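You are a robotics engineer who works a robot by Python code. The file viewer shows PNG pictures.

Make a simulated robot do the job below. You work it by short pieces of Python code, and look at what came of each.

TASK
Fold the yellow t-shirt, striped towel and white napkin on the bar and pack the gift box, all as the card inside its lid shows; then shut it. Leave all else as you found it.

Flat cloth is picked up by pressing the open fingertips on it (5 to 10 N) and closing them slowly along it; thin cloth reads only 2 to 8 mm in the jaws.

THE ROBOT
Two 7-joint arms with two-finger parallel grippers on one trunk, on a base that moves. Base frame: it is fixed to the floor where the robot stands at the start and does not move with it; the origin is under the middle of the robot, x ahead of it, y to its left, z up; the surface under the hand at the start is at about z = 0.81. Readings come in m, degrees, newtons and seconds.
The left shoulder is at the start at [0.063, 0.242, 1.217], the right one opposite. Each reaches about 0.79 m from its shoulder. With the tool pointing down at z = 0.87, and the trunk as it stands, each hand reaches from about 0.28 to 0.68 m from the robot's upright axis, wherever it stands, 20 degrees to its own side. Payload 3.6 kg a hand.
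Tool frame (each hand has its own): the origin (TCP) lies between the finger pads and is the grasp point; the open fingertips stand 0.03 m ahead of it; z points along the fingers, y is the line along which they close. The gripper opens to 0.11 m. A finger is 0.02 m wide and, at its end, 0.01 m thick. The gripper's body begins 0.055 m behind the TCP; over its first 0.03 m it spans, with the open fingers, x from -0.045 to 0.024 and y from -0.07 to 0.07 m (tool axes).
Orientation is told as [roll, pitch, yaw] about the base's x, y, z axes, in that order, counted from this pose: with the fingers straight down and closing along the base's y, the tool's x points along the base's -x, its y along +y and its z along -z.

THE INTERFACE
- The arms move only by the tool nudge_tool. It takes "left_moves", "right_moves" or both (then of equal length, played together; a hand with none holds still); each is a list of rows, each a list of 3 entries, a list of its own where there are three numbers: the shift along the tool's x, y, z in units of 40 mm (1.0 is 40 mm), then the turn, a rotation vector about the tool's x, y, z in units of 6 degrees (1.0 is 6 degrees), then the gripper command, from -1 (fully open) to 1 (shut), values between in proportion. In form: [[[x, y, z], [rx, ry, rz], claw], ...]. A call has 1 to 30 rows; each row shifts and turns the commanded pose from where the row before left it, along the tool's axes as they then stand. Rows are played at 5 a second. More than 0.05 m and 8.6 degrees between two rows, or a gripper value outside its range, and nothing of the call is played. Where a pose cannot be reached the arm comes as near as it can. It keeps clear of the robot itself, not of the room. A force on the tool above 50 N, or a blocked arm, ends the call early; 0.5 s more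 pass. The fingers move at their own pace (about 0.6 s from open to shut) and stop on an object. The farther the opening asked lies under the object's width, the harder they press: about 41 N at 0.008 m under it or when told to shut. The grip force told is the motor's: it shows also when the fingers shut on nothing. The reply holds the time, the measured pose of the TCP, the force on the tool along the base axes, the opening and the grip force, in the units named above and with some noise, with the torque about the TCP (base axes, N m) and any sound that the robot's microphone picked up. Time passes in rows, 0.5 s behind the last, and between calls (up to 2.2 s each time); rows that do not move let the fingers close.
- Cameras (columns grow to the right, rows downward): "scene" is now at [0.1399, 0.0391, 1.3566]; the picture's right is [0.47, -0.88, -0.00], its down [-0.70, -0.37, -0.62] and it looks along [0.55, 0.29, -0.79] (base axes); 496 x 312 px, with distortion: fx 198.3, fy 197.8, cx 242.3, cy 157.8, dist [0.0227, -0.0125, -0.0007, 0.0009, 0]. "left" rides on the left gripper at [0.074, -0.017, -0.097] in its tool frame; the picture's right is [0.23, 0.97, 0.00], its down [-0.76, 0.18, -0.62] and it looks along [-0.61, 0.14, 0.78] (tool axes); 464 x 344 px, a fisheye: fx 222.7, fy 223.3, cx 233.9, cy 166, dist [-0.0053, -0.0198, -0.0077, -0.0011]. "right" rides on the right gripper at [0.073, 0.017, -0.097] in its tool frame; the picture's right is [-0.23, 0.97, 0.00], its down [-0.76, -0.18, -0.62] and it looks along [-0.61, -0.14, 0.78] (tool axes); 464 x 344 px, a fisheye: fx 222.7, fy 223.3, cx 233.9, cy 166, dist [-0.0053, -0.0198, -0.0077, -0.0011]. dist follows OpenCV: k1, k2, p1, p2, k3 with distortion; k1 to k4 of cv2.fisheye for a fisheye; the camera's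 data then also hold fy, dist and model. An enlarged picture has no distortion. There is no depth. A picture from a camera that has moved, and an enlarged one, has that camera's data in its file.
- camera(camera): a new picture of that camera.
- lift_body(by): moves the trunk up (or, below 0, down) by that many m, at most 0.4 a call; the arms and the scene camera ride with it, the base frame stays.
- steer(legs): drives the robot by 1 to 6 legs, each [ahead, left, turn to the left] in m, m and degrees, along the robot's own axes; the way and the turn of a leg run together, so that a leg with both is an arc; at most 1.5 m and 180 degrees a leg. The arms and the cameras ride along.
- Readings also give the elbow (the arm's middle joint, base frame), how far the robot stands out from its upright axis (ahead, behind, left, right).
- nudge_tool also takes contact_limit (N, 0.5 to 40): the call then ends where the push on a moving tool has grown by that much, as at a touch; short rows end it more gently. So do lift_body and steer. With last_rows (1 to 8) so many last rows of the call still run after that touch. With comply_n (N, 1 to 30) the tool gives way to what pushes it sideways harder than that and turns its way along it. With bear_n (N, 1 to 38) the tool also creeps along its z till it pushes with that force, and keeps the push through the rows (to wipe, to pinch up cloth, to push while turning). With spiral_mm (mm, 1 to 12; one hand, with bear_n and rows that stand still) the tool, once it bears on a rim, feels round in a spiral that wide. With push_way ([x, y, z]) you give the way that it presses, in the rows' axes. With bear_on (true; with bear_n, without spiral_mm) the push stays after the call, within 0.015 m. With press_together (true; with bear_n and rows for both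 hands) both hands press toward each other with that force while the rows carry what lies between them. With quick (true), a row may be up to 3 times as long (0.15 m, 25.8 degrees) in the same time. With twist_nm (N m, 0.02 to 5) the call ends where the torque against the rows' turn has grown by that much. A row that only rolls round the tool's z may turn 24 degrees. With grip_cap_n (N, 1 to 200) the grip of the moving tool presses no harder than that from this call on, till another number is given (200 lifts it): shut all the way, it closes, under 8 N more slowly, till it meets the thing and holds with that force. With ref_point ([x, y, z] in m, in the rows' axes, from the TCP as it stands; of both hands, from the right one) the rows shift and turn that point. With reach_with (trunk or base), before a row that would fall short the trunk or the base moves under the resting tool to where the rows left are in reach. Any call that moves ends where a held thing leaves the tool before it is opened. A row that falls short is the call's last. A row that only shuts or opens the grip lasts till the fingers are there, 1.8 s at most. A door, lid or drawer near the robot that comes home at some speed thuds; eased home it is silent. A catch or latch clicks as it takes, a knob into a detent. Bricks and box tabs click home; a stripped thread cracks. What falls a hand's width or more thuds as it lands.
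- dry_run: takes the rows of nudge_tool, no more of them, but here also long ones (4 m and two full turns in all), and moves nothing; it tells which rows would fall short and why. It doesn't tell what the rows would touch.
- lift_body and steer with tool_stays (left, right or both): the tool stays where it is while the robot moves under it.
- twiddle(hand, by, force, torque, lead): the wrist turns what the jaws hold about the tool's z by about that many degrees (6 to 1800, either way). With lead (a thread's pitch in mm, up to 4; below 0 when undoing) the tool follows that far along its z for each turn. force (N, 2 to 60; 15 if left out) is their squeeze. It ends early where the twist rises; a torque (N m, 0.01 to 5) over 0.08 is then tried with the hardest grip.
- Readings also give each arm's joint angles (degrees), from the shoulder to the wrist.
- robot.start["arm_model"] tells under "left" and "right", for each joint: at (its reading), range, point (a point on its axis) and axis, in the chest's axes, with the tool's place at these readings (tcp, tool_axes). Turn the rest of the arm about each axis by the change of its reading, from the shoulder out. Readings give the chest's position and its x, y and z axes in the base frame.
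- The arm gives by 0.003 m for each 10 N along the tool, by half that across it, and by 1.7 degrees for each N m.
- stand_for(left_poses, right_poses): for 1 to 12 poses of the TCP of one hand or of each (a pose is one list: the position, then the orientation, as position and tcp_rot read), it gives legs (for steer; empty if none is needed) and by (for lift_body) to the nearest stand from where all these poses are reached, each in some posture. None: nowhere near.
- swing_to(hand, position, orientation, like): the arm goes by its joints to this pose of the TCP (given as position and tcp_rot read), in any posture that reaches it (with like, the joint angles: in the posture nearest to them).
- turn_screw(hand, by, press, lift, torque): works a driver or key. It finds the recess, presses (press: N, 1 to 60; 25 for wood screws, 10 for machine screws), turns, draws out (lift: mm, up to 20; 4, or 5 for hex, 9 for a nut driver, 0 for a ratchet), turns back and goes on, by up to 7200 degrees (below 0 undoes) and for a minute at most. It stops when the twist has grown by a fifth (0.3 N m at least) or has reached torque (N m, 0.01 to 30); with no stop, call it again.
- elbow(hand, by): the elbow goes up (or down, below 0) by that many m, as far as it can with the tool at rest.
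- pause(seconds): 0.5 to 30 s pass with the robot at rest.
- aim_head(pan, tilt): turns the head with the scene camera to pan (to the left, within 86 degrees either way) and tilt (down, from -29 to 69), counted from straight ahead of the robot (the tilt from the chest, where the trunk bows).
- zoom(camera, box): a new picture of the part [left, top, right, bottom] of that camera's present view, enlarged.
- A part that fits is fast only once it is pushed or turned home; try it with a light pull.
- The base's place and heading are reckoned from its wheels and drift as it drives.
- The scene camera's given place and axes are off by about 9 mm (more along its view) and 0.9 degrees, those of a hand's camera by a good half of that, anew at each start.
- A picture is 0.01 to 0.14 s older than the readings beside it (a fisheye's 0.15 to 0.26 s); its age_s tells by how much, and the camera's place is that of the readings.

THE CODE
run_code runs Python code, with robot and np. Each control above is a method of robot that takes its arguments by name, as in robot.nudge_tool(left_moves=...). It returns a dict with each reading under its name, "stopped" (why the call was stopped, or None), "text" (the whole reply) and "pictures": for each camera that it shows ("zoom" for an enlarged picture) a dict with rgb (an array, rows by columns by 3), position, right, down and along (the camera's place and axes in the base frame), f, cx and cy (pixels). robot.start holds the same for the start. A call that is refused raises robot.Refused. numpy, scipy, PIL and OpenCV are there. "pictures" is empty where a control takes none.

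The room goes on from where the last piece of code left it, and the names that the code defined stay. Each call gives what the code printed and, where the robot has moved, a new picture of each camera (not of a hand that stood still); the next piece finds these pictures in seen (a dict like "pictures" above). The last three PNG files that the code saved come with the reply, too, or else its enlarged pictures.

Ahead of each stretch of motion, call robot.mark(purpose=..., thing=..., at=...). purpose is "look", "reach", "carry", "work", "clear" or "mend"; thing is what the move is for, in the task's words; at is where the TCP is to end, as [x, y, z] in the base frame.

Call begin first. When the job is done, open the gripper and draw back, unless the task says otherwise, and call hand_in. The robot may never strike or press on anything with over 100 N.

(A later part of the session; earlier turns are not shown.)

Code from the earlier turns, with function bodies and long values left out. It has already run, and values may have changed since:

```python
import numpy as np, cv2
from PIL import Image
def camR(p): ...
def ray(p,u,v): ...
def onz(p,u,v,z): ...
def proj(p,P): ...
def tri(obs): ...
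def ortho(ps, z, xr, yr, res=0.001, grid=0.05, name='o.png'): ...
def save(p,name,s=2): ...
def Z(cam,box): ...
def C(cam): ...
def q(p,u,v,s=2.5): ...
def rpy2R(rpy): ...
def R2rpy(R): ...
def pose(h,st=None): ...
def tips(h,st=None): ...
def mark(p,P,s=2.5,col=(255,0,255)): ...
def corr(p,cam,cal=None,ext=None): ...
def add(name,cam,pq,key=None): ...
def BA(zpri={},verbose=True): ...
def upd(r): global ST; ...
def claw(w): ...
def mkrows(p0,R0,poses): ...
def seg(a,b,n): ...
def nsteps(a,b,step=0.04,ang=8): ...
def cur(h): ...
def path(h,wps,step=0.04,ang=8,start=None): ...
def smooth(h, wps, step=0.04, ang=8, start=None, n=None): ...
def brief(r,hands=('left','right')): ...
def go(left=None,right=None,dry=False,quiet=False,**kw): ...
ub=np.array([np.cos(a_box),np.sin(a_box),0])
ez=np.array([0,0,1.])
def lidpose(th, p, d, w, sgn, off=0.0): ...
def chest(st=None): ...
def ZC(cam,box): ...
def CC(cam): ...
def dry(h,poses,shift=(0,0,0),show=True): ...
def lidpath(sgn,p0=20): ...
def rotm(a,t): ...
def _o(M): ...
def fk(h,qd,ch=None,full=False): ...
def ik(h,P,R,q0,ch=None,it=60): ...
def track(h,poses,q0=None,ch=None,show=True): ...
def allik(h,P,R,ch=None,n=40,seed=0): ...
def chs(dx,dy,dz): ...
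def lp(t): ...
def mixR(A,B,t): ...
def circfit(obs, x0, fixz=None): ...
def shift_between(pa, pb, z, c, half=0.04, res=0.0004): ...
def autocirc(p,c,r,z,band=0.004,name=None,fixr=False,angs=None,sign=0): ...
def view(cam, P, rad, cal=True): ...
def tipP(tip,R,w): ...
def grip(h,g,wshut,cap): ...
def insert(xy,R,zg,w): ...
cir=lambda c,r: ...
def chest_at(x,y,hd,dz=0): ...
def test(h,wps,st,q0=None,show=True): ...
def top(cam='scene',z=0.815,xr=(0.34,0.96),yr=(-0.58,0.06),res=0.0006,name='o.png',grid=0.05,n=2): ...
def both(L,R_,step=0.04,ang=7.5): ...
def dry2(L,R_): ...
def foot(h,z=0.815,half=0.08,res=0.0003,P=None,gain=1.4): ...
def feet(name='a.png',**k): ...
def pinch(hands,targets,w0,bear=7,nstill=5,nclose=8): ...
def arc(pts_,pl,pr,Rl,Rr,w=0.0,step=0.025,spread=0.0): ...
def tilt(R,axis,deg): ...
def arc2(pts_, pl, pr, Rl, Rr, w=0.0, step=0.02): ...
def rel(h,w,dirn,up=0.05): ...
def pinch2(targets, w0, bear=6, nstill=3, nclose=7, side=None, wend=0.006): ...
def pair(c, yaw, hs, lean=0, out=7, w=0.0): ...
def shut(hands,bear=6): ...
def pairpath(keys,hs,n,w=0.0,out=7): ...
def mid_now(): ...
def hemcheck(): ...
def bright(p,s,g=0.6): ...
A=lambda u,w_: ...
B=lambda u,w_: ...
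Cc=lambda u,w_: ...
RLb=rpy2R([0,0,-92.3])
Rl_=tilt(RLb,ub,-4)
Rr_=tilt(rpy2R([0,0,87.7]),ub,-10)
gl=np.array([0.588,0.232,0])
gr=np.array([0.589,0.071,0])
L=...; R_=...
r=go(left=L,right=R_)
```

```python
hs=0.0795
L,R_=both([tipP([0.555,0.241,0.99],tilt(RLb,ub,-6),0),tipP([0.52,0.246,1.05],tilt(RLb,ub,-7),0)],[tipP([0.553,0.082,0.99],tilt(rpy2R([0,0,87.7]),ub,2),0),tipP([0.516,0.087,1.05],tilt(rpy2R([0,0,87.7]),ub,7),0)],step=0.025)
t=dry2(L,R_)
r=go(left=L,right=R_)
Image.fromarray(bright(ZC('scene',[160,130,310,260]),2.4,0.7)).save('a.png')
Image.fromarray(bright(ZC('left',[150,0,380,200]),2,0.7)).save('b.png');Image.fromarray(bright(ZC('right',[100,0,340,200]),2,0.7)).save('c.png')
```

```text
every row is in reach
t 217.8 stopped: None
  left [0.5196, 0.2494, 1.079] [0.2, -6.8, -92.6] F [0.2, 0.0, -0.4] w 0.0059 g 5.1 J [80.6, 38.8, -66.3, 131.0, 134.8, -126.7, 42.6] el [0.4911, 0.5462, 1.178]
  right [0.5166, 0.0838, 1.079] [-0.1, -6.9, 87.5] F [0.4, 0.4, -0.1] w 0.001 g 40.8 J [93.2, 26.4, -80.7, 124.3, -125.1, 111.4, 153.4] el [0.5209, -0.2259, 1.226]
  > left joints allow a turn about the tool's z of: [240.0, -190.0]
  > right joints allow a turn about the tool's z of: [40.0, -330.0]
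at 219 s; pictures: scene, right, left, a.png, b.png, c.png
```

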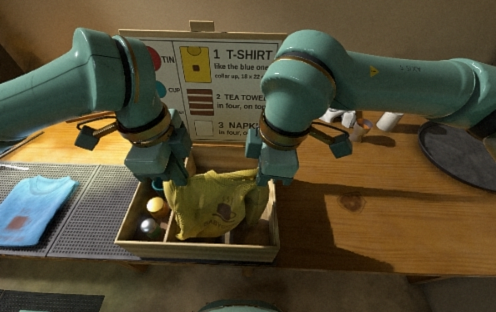

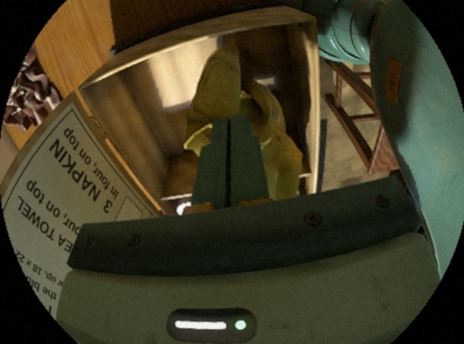

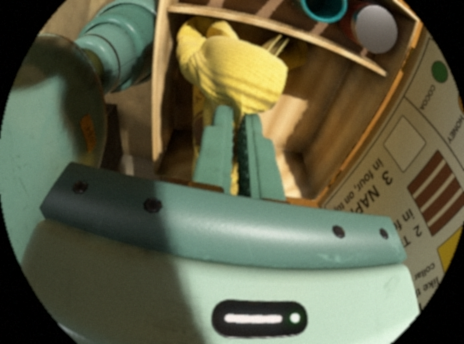

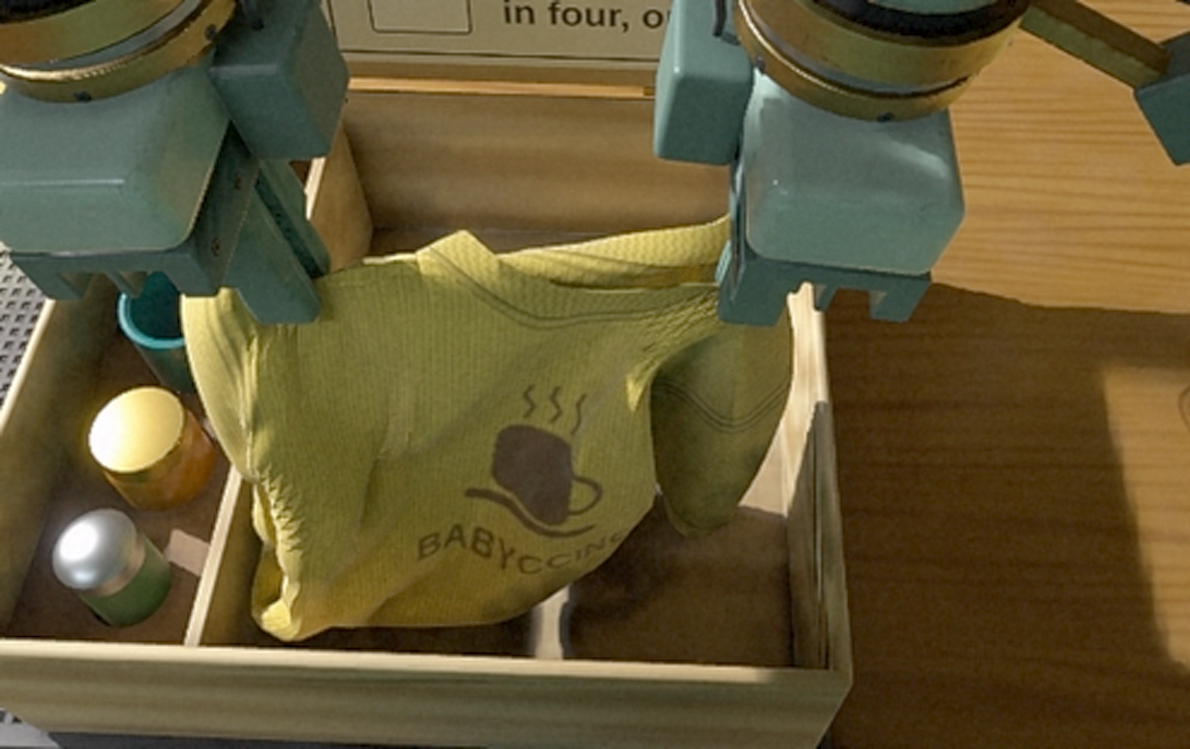

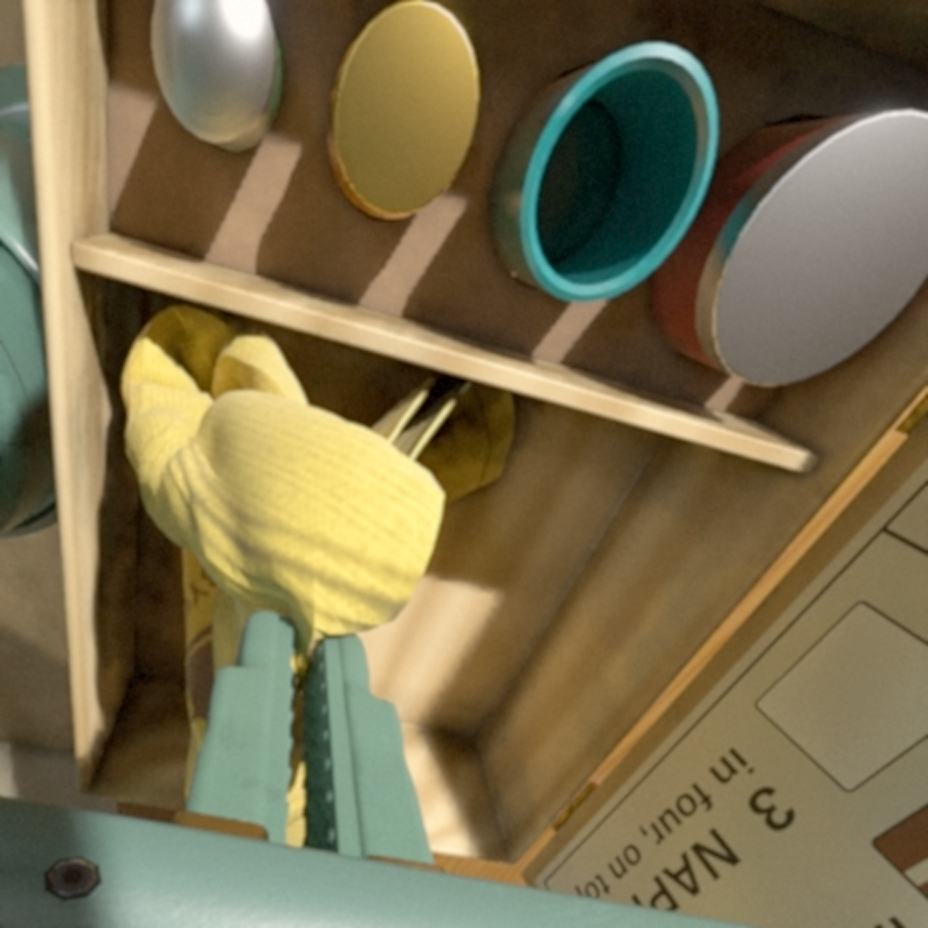

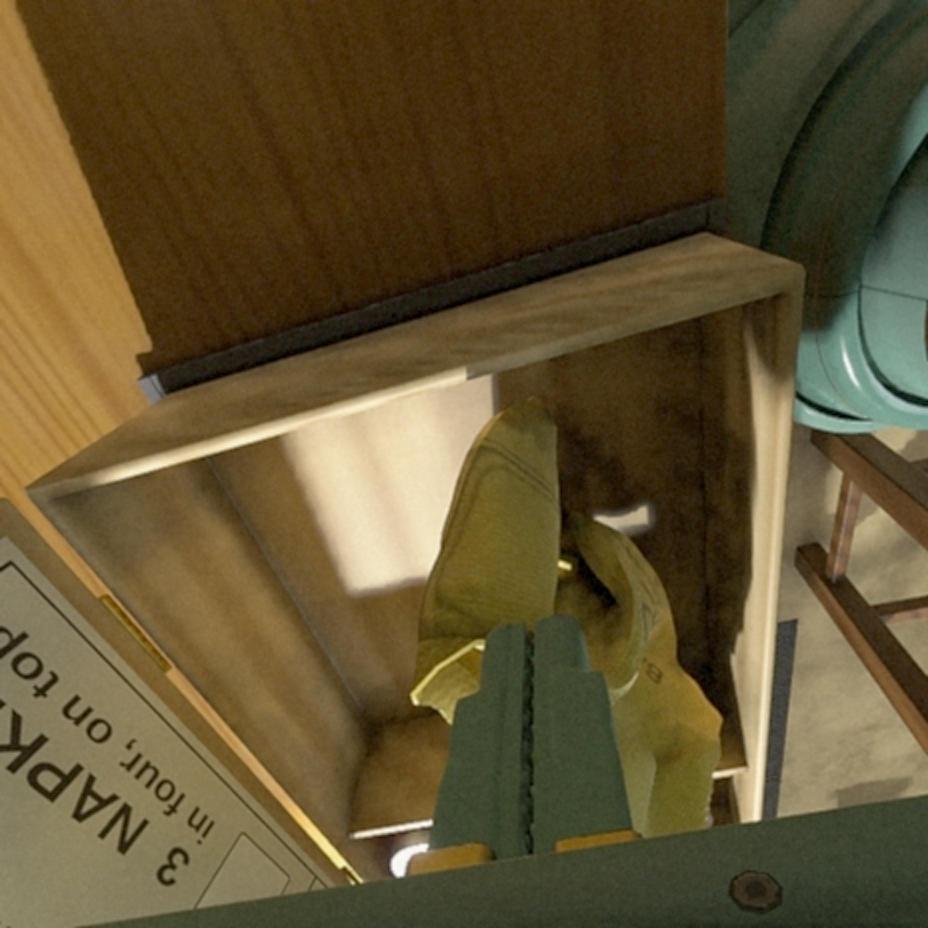

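```python
L,R_=both([tipP([0.57,0.235,1.15],tilt(RLb,ub,-7),0),tipP([0.60,0.22,1.25],tilt(RLb,ub,-7),0)],[tipP([0.566,0.076,1.15],tilt(rpy2R([0,0,87.7]),ub,7),0),tipP([0.596,0.061,1.25],tilt(rpy2R([0,0,87.7]),ub,7),0)],step=0.03)
t=dry2(L,R_)
r=go(left=L,right=R_)
Image.fromarray(bright(ZC('scene',[140,20,340,240]),2.4,0.7)).save('a.png')
Image.fromarray(bright(ZC('left',[150,0,330,180]),2,0.7)).save('b.png');Image.fromarray(bright(ZC('right',[140,0,320,180]),2,0.7)).save('c.png')
```

```text
every row is in reach
t 221.6 stopped: None
  left [0.6006, 0.223, 1.2802] [-0.2, -6.9, -92.2] F [-0.3, 0.0, -0.5] w 0.0059 g 5.4 J [119.3, 27.9, -77.3, 93.9, 164.3, -131.8, 30.1] el [0.5, 0.492, 1.3548]
  right [0.5956, 0.0569, 1.2796] [-0.1, -7.1, 87.6] F [0.0, 0.6, -0.1] w 0.0007 g 40.8 J [120.1, 24.7, -78.1, 93.2, -110.1, 128.5, 121.3] el [0.497, -0.2169, 1.3609]
  > left joints allow a turn about the tool's z of: [200.0, -160.0]
  > right joints allow a turn about the tool's z of: [70.0, -290.0]
at 223 s; pictures: scene, right, left, a.png, b.png, c.png
```

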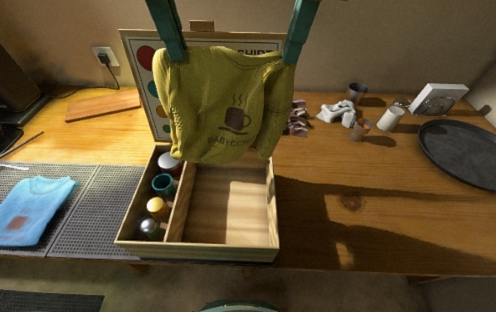

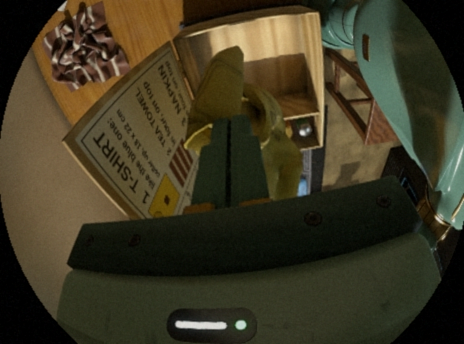

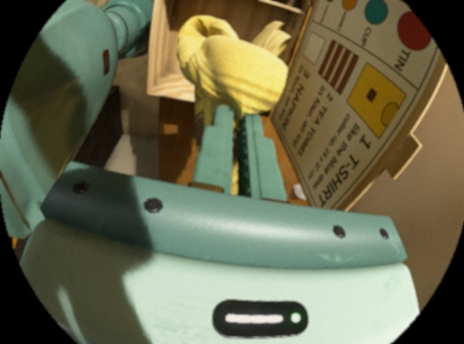

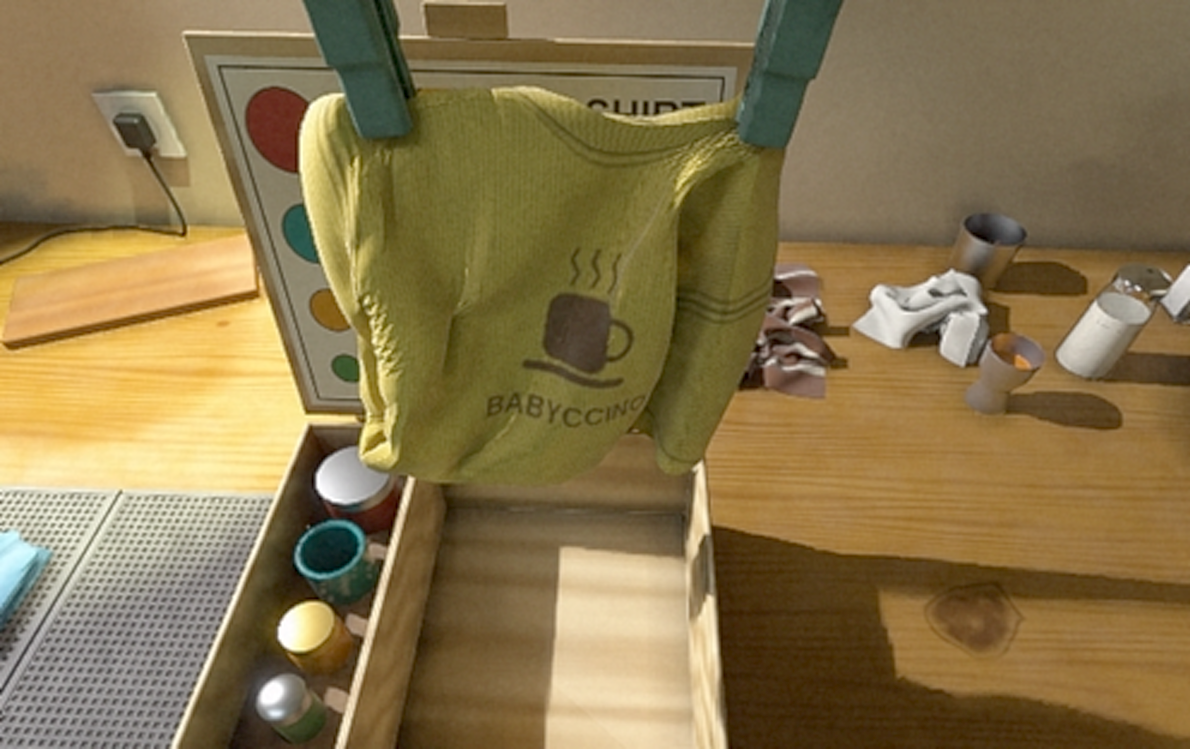

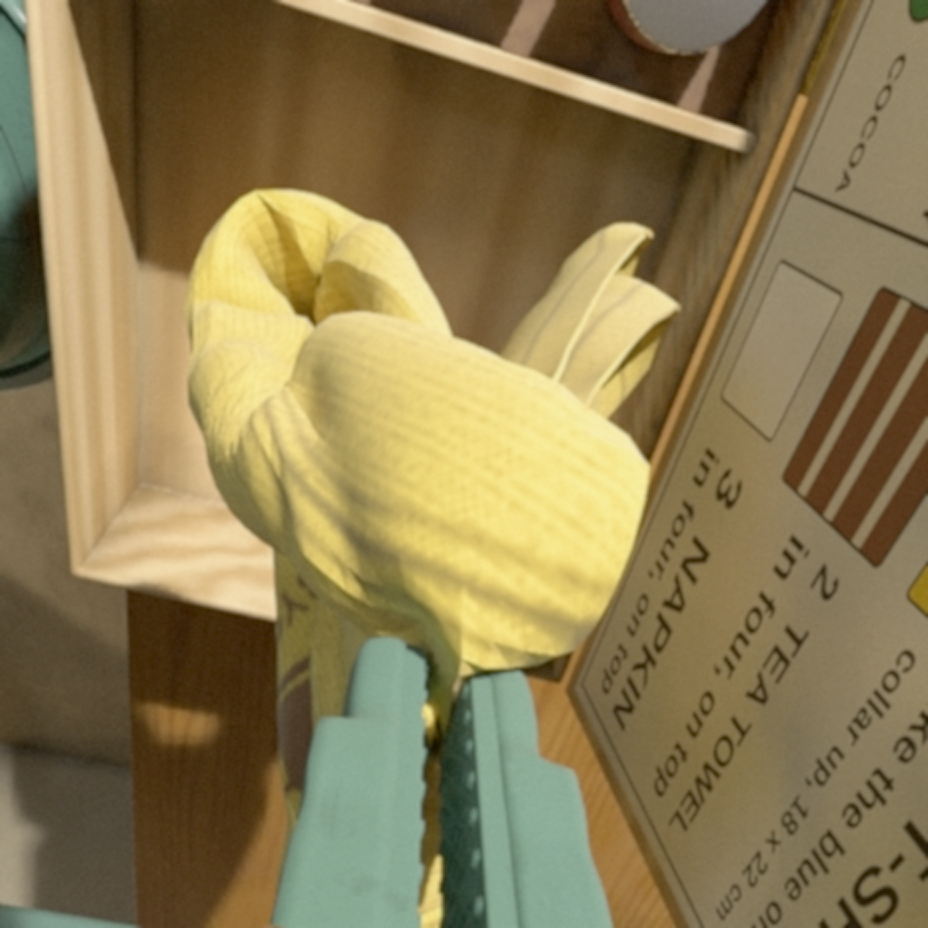

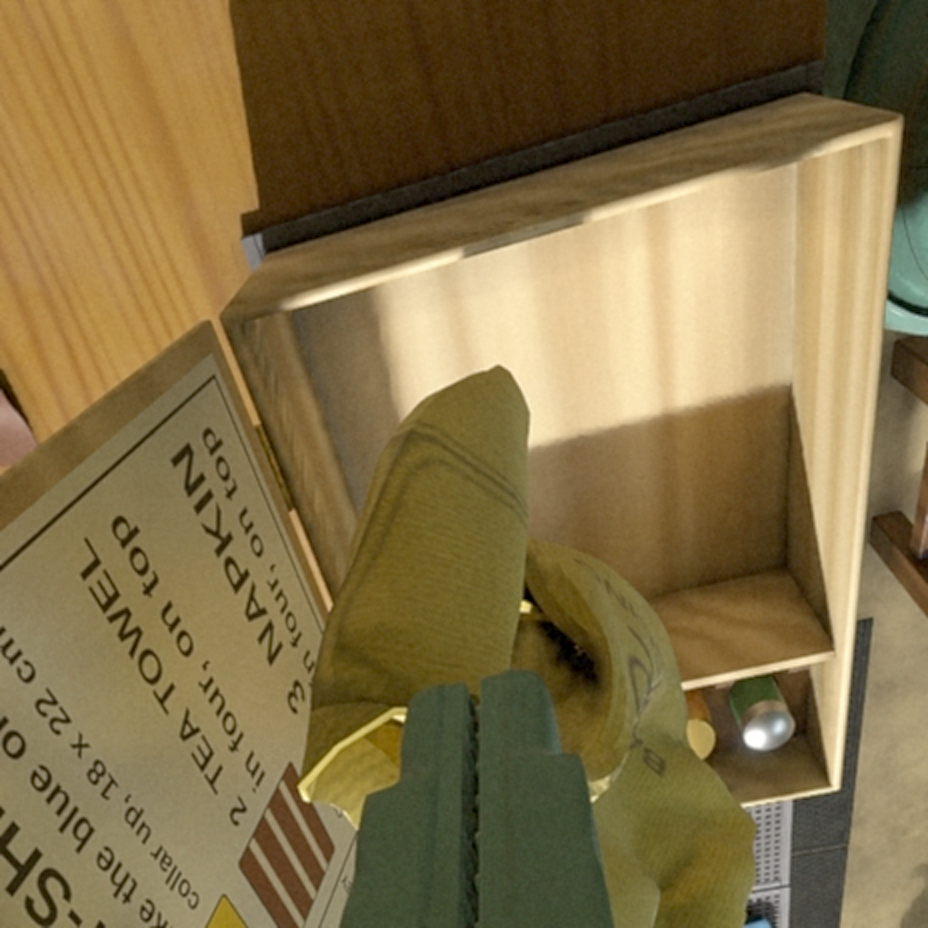

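```python
robot.mark(purpose='mend',thing='yellow t-shirt: lay it out again',at=[0.505,-0.46,0.86])
r=upd(robot.steer(legs=[[0.008,-0.43,0]])); brief(r); print(r['robot x, y, heading'])
hs=0.0795
c0=mid_now(); print(c0)
k1=[(c0,-92.3,0),([0.595,-0.27,1.18],-50,0),([0.585,-0.235,1.10],0,0)]
k2=[([0.585,-0.235,1.10],0,0),([0.585,-0.25,1.04],0,0),([0.585,-0.33,0.975],0,5),([0.585,-0.41,0.90],0,10),([0.585,-0.46,0.84],0,15),([0.585,-0.472,0.832],0,15)]
L,R_=pairpath(k1,hs,None); L2,R2=pairpath(k2,hs,None)
print(L2[-1][1][:,2])
t=dry2(L+L2,R_+R2)
```

```text
t 226.0 stopped: None
  left [0.6034, -0.202, 1.2803] [-0.1, -6.9, -91.9] F [-0.1, -0.1, -0.4] w 0.0059 g 5.2 J [119.2, 28.0, -77.2, 94.1, 164.2, -131.8, 30.2] el [0.5009, 0.0669, 1.3552]
  right [0.5996, -0.3683, 1.2796] [-0.2, -7.1, 87.8] F [0.2, 0.3, 0.1] w 0.0007 g 40.9 J [120.0, 24.7, -78.1, 93.3, -110.2, 128.5, 121.4] el [0.5009, -0.6427, 1.3611]
[0.1786, -0.2912, -0.7]
[ 0.6015 -0.2851  1.2502]
[ 0.1219  0.2569 -0.9587]
left hand would fall short: row 16 (row 16: joint 2 at its end (1 is at the shoulder); short by 0.041 m and 1.0 degrees; no clear posture reaches the last pose from here; it does with the base -0.071 m ahead and -0.071 to the left; it does with the tool turned by [-15.0, 0.0, -2.0] degrees about the base axes; with reach_with the robot looks for a place from which the rows are in reach)
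at 226 s; pictures: scene, right, left
```

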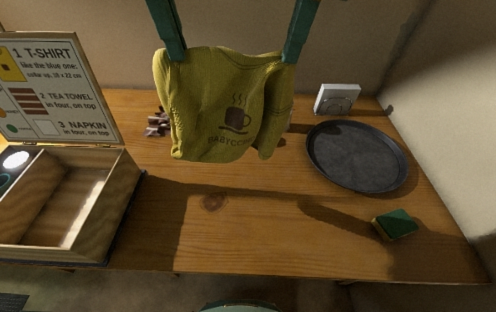

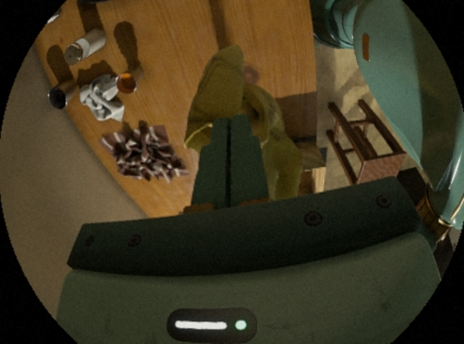

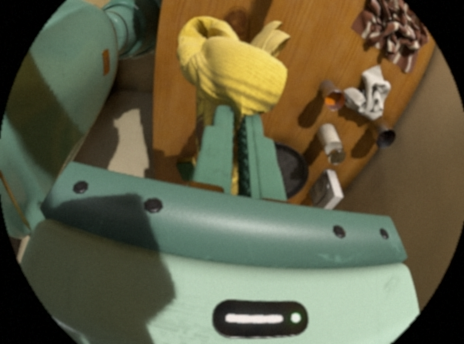

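```python
k1=[(c0,-92.0,0),([0.595,-0.265,1.18],-50,0),([0.59,-0.225,1.09],0,0)]
k2=[([0.59,-0.225,1.09],0,0),([0.59,-0.24,1.035],0,0),([0.59,-0.32,0.975],0,0),([0.59,-0.40,0.90],0,0),([0.59,-0.455,0.842],0,0),([0.59,-0.47,0.836],0,0)]
L,R_=pairpath(k1,hs,None); L2,R2=pairpath(k2,hs,None)
t=dry2(L+L2,R_+R2)
if 'every' in t:
    r=go(left=L+[L[-1]]*2+L2,right=R_+[R_[-1]]*2+R2)
    Image.fromarray(bright(ZC('left',[60,0,400,200]),2,0.8)).save('b.png');Image.fromarray(bright(ZC('right',[60,0,400,200]),2,0.8)).save('c.png')
```

```text
every row is in reach
t 235.3 stopped: None
  left [0.5065, -0.4695, 0.8664] [0.0, -6.9, 0.0] F [0.5, 0.3, 0.2] w 0.0038 g 41.1 J [79.5, -21.7, -110.0, 73.5, 97.3, -88.4, 127.9] el [0.502, -0.195, 1.146]
  right [0.6733, -0.4694, 0.8661] [0.1, -7.0, 179.9] F [-0.1, 0.5, 0.4] w 0.0007 g 41.2 J [83.5, 28.9, -104.1, 79.4, -117.1, 86.3, 26.0] el [0.5121, -0.664, 1.1662]
  > left joints allow a turn about the tool's z of: [300.0, -40.0]
  > right joints allow a turn about the tool's z of: [170.0, -200.0]
at 236 s; pictures: scene, right, left, b.png, c.png
```

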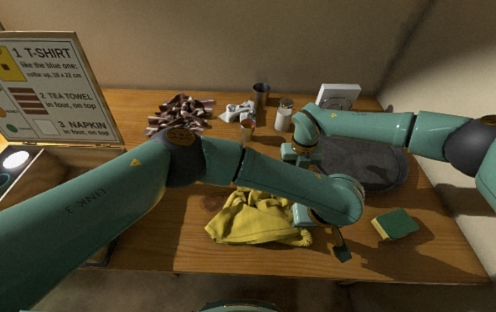

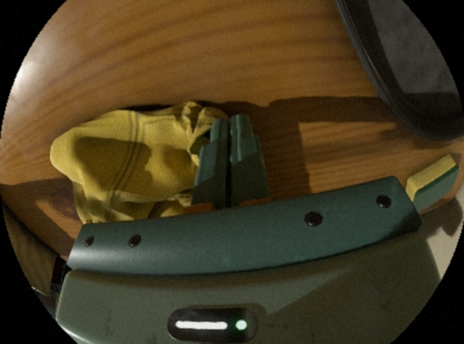

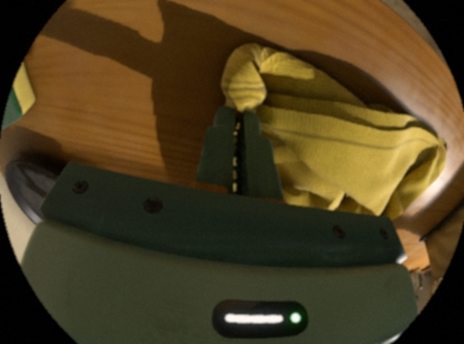

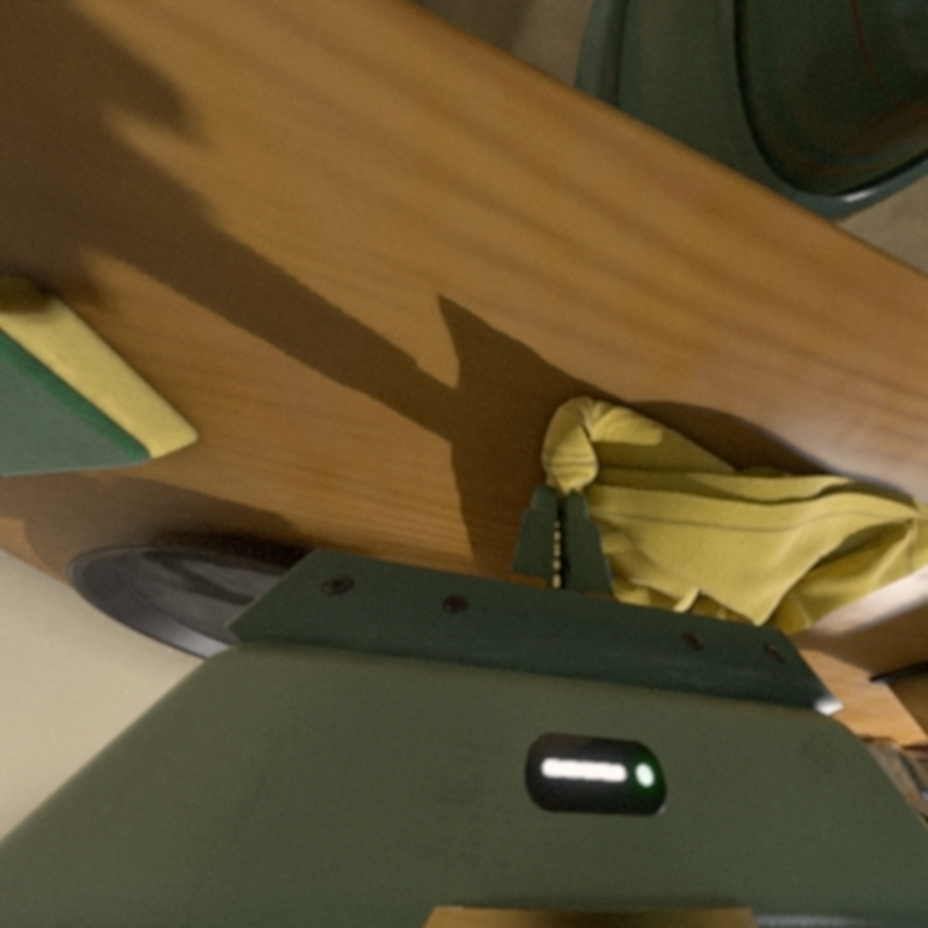

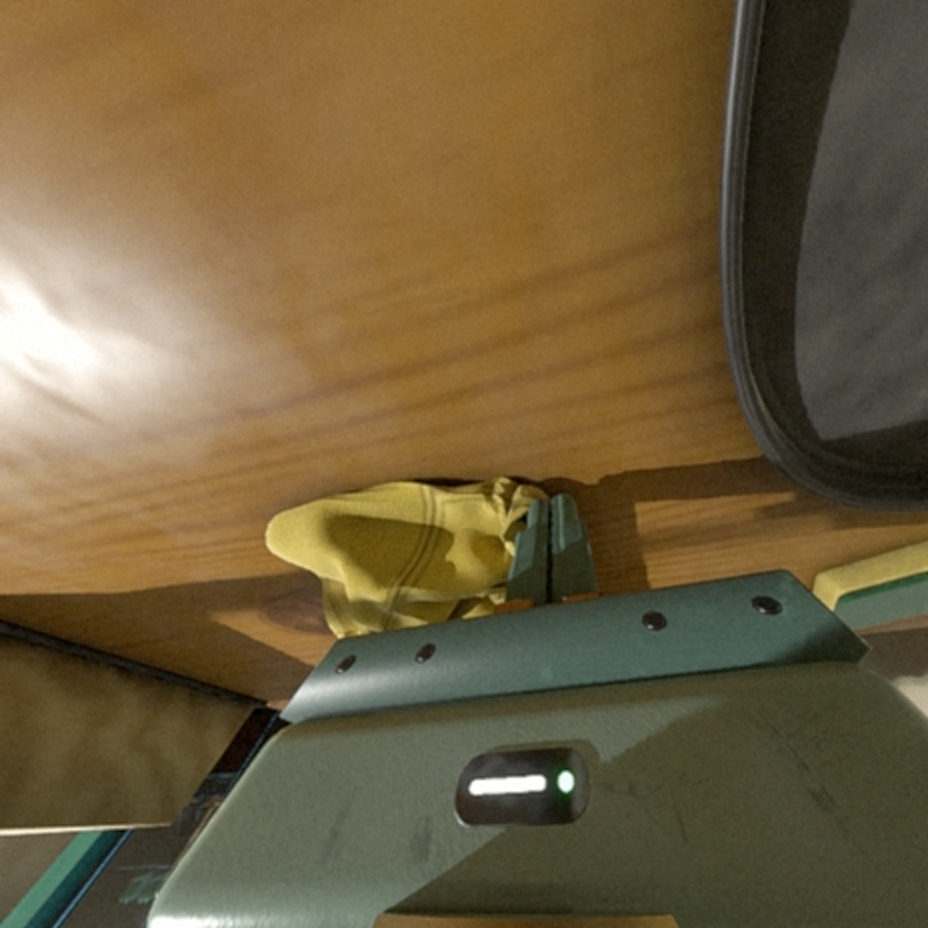

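```python
pl,Rl_,_=cur('left')
L=[(pl,Rl_,0.025)]*2+smooth('left',[(pl+[0,0,0.04],Rl_,0.025),(pl+[0.0,0.03,0.11],Rl_,0.03),(np.array([0.53,-0.16,1.02]),rpy2R([0,0,-35]),0.04)],start=(pl,Rl_,0.025),step=0.04)
dry('left',L)
r=go(left=L)
TS=top(name='a.png',z=0.825,xr=(0.40,0.80),yr=(-0.56,-0.10),res=0.0004)
Image.fromarray(bright(view('left',[0.57,-0.32,0.83],0.17),2.3,0.8)).save('b.png')
```

```text
every row is in reach
Traceback (most recent call last):
  File "code94", line 5, in <module>
    r=go(left=L)
  File "code8", line 52, in go
    r=upd(robot.nudge_tool(**{h+'_moves':rows[h][i:i+m] for h in rows},**kw))
          ~~~~~~~~~~~~~~~~^^^^^^^^^^^^^^^^^^^^^^^^^^^^^^^^^^^^^^^^^^^^^^^^^^
Refused: row 13 steps farther than a row can; nothing moved
at 238 s; pictures: scene
```

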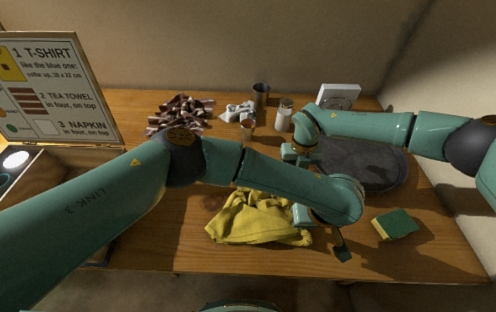

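```python
_go=go
def go(left=None,right=None,dry=False,**kw):
    if not dry:
        P={h:list(v) for h,v in dict(left=left,right=right).items() if v}; n=max(len(v) for v in P.values())
        for h in P: P[h]+=[P[h][-1]]*(n-len(P[h]))
        prev={h:cur(h) for h in P}; O={h:[] for h in P}
        for i in range(n):
            k=max(nsteps(prev[h],P[h][i],0.0485,8.4) for h in P)
            for h in P: O[h]+=seg(prev[h],P[h][i],k) if k>1 else [P[h][i]]; prev[h]=P[h][i]
        left,right=O.get('left'),O.get('right')
    return _go(left=left,right=right,dry=dry,**kw)
r=go(left=L)
TS=top(name='a.png',z=0.825,xr=(0.40,0.80),yr=(-0.56,-0.10),res=0.0004)
Image.fromarray(bright(view('left',[0.57,-0.32,0.83],0.17),2.3,0.8)).save('b.png')
```

```text
t 244.3 stopped: None
  left [0.5291, -0.1597, 1.0196] [0.0, -0.1, -34.7] F [-0.1, 0.0, 0.1] w 0.0406 g 0.2 J [95.1, 40.8, -94.3, 129.3, 119.1, -104.7, 87.2] el [0.4939, 0.1271, 1.2291]
  > left joints allow a turn about the tool's z of: [290.0, -110.0]
at 244 s; pictures: scene, left, a.png, b.png
```

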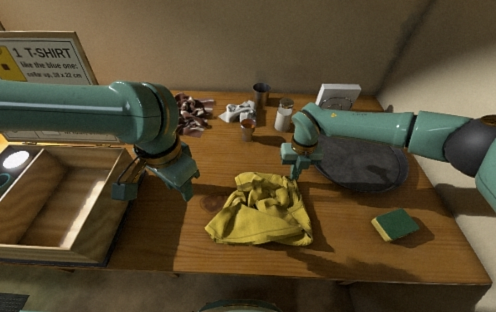

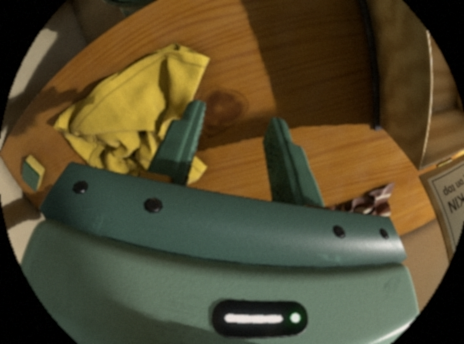

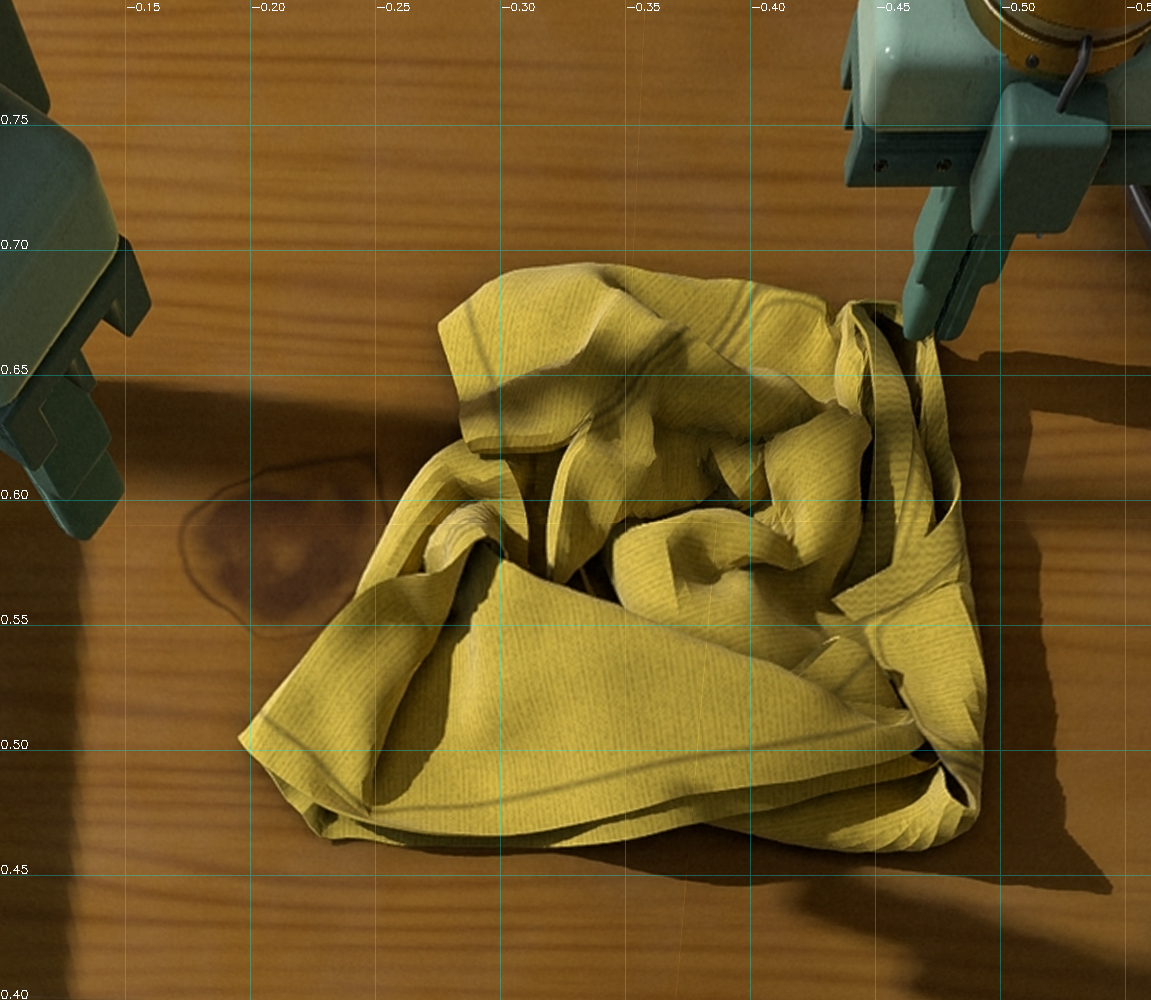

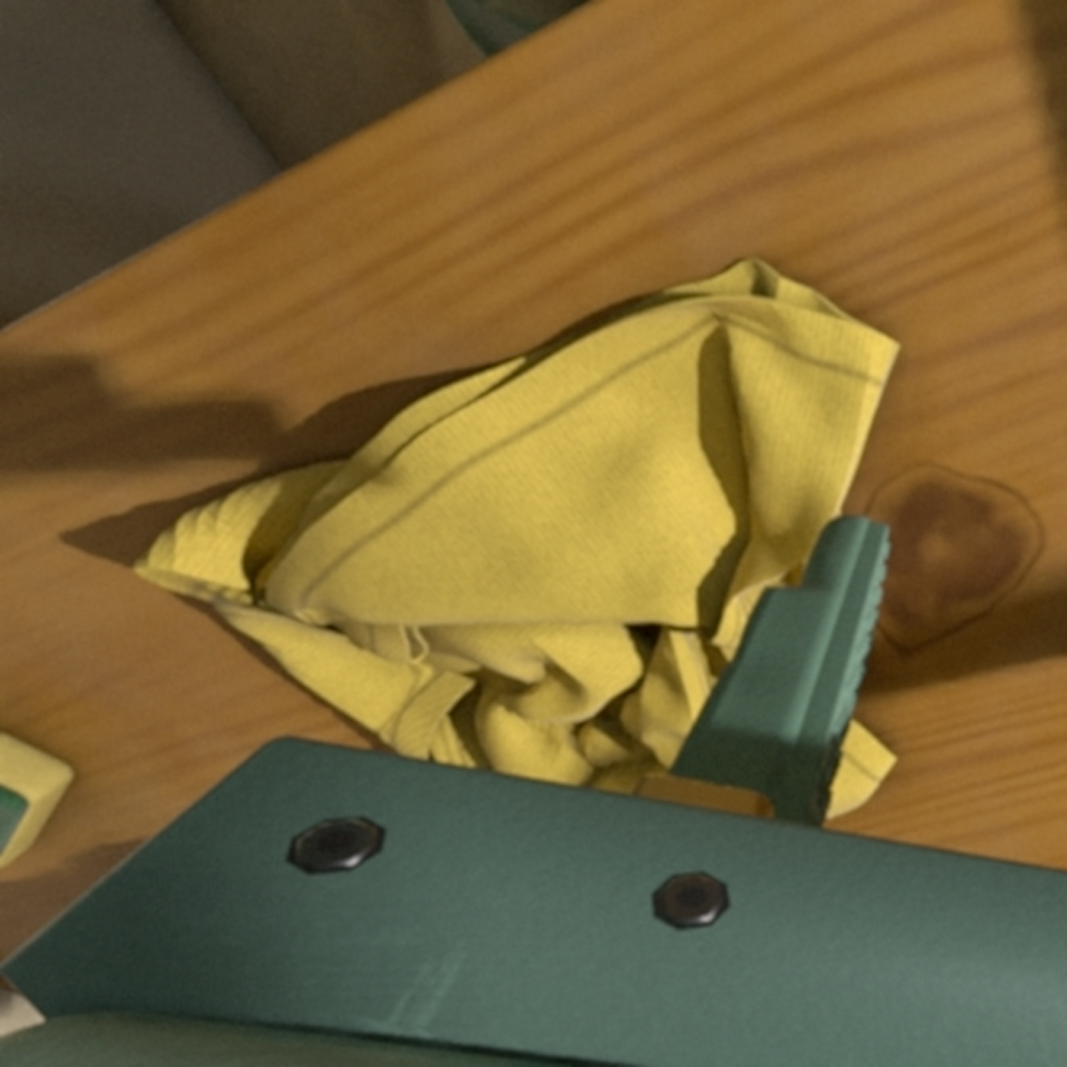

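```python
def foot(h,z=0.815,half=0.08,res=0.0003,P=None,gain=0.8):
    p,R=pose(h); c=p+R[:,2]*0.03 if P is None else np.array(P)
    v=view(h,[c[0],c[1],z],half); xr=(c[0]-half,c[0]+half);yr=(c[1]-half,c[1]+half)
    I=(255*(ortho(v,z,xr,yr,res,0,None)/255.)**gain).astype(np.uint8)
    T=tips(h)
    for f in([0,1,3,2],[4,5,7,6]):
        cv2.polylines(I,[np.array([[(yr[1]-T[i][1])/res,(xr[1]-T[i][0])/res] for i in f]).astype(np.int32)],True,(255,0,255),1)
    for x in np.arange(np.ceil(xr[0]/0.02)*0.02,xr[1],0.02):
        r_=int((xr[1]-x)/res); cv2.line(I,(0,r_),(8,r_),(0,255,255),1); cv2.putText(I,'%.2f'%x,(8,r_+4),0,0.4,(255,255,255),1)
    for y in np.arange(np.ceil(yr[0]/0.02)*0.02,yr[1],0.02):
        c_=int((yr[1]-y)/res); cv2.line(I,(c_,0),(c_,8),(0,255,255),1); cv2.putText(I,'%.2f'%y,(c_-18,20),0,0.4,(255,255,255),1)
    return I
def lean(R,toward,deg):
    # lean the tool so that its tips point toward the horizontal direction given
    d=np.array([toward[0],toward[1],0.]);d/=np.linalg.norm(d); return tilt(R,np.cross(d,ez),deg)
Ra=lean(rpy2R([0,0,-40]),(0.77,-0.64),5); Rb=lean(rpy2R([0,0,178]),(-1,0),5); print(Ra[:,2],Rb[:,2])
gl=np.array([0.506,-0.222,0]);gr=np.array([0.658,-0.302,0])
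pr,Rr_,_=cur('right')
R_=[(pr,Rr_,0.025)]*2+smooth('right',[(pr+[0,0,0.04],Rr_,0.025),(pr+[0,0.03,0.085],Rr_,0.03),tipP(gr+[0,-0.02,0.905],Rb,0.036),tipP(gr+[0,0,0.875],Rb,0.036)],start=(pr,Rr_,0.025),step=0.035)
L=smooth('left',[tipP(gl+[0,0.01,0.92],Ra,0.036),tipP(gl+[0,0,0.87],Ra,0.036)],n=len(R_))
t=dry2(L,R_)
robot.mark(purpose='mend',thing='yellow t-shirt: hem corner and sleeve',at=[0.506,-0.222,0.845])
r=go(left=L,right=R_)
feet(z=0.822)
save(view('left',gl+[0,0,0.825],0.06),'b.png',1.8);save(view('right',gr+[0,0,0.825],0.06),'c.png',1.8)
```

```text
[ 0.067  -0.0557 -0.9962] [-0.0872  0.     -0.9962]
every row is in reach
t 247.3 stopped: None
  left [0.5045, -0.2202, 0.9001] [0.2, -4.7, -40.2] F [-0.1, 0.0, -0.1] w 0.0374 g 0.1 J [75.5, 29.8, -99.7, 124.2, 89.9, -98.2, 87.9] el [0.5039, 0.0761, 1.1321]
  right [0.6599, -0.3022, 0.9049] [0.1, -5.0, 178.2] F [0.3, -0.1, 0.1] w 0.0347 g 0.1 J [85.6, 6.7, -101.7, 72.3, -118.6, 91.4, 40.6] el [0.5409, -0.546, 1.1741]
  > left joints allow a turn about the tool's z of: [260.0, -80.0]
  > right joints allow a turn about the tool's z of: [150.0, -210.0]
at 247 s; pictures: scene, right, left, a.png, b.png, c.png
```

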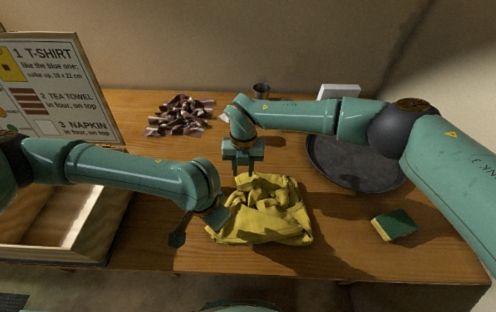

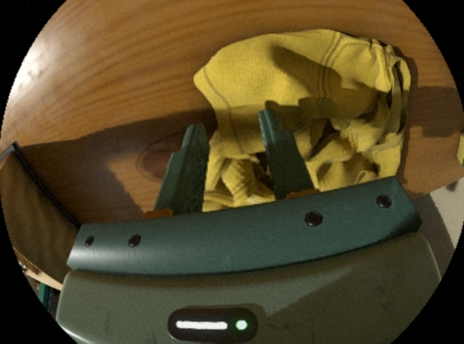

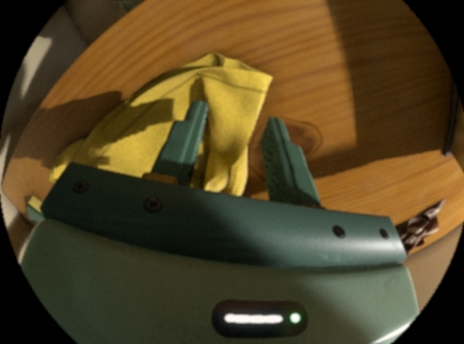

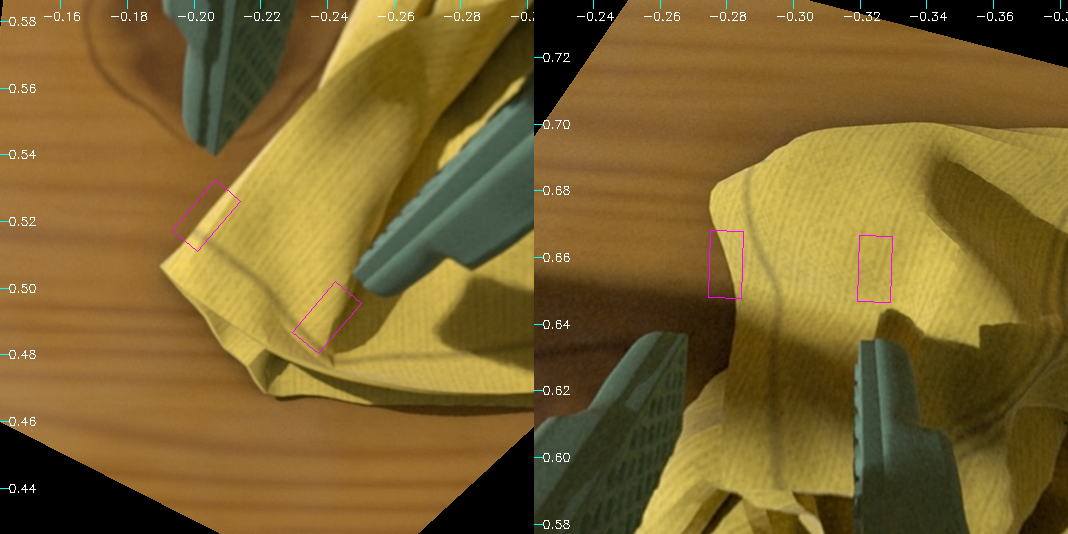

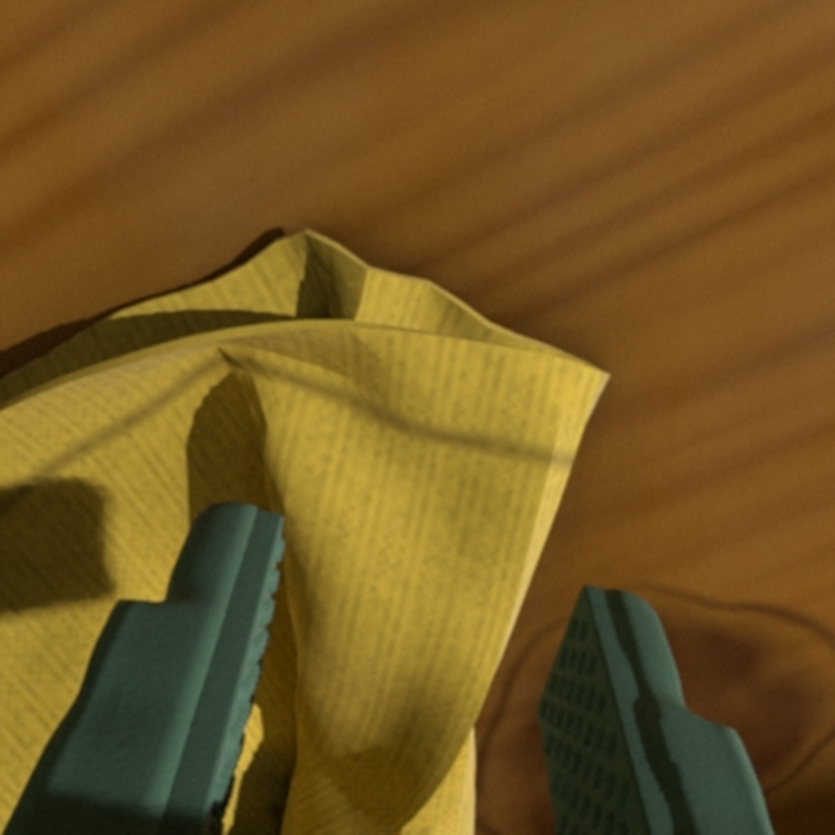

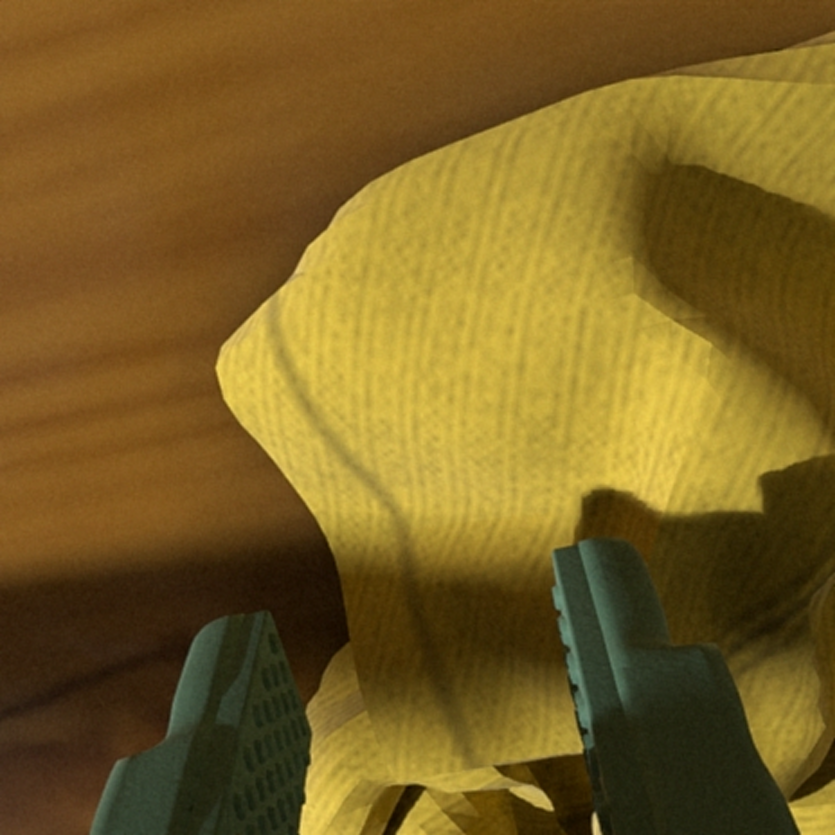

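```python
import inspect
print(pose('left'), pose('right'))
```

```text
(array([ 0.5045, -0.2202,  0.9001]), array([[-0.7612,  0.6452,  0.0648],
       [ 0.6433,  0.764 , -0.0502],
       [-0.0819,  0.0035, -0.9966]])) (array([ 0.6599, -0.3022,  0.9049]), array([[ 0.9957, -0.0313, -0.0872],
       [-0.0313, -0.9995,  0.001 ],
       [-0.0872,  0.0017, -0.9962]]))
at 247 s; pictures: none, as the robot has not moved
```

```python
p=CC('scene'); save(p,'s.png',2)
feet('a.png')
top('scene',z=0.82,xr=(0.36,0.96),yr=(-0.62,0.04),name='o.png')
```

```text
at 247 s; pictures: s.png, a.png, o.png
```

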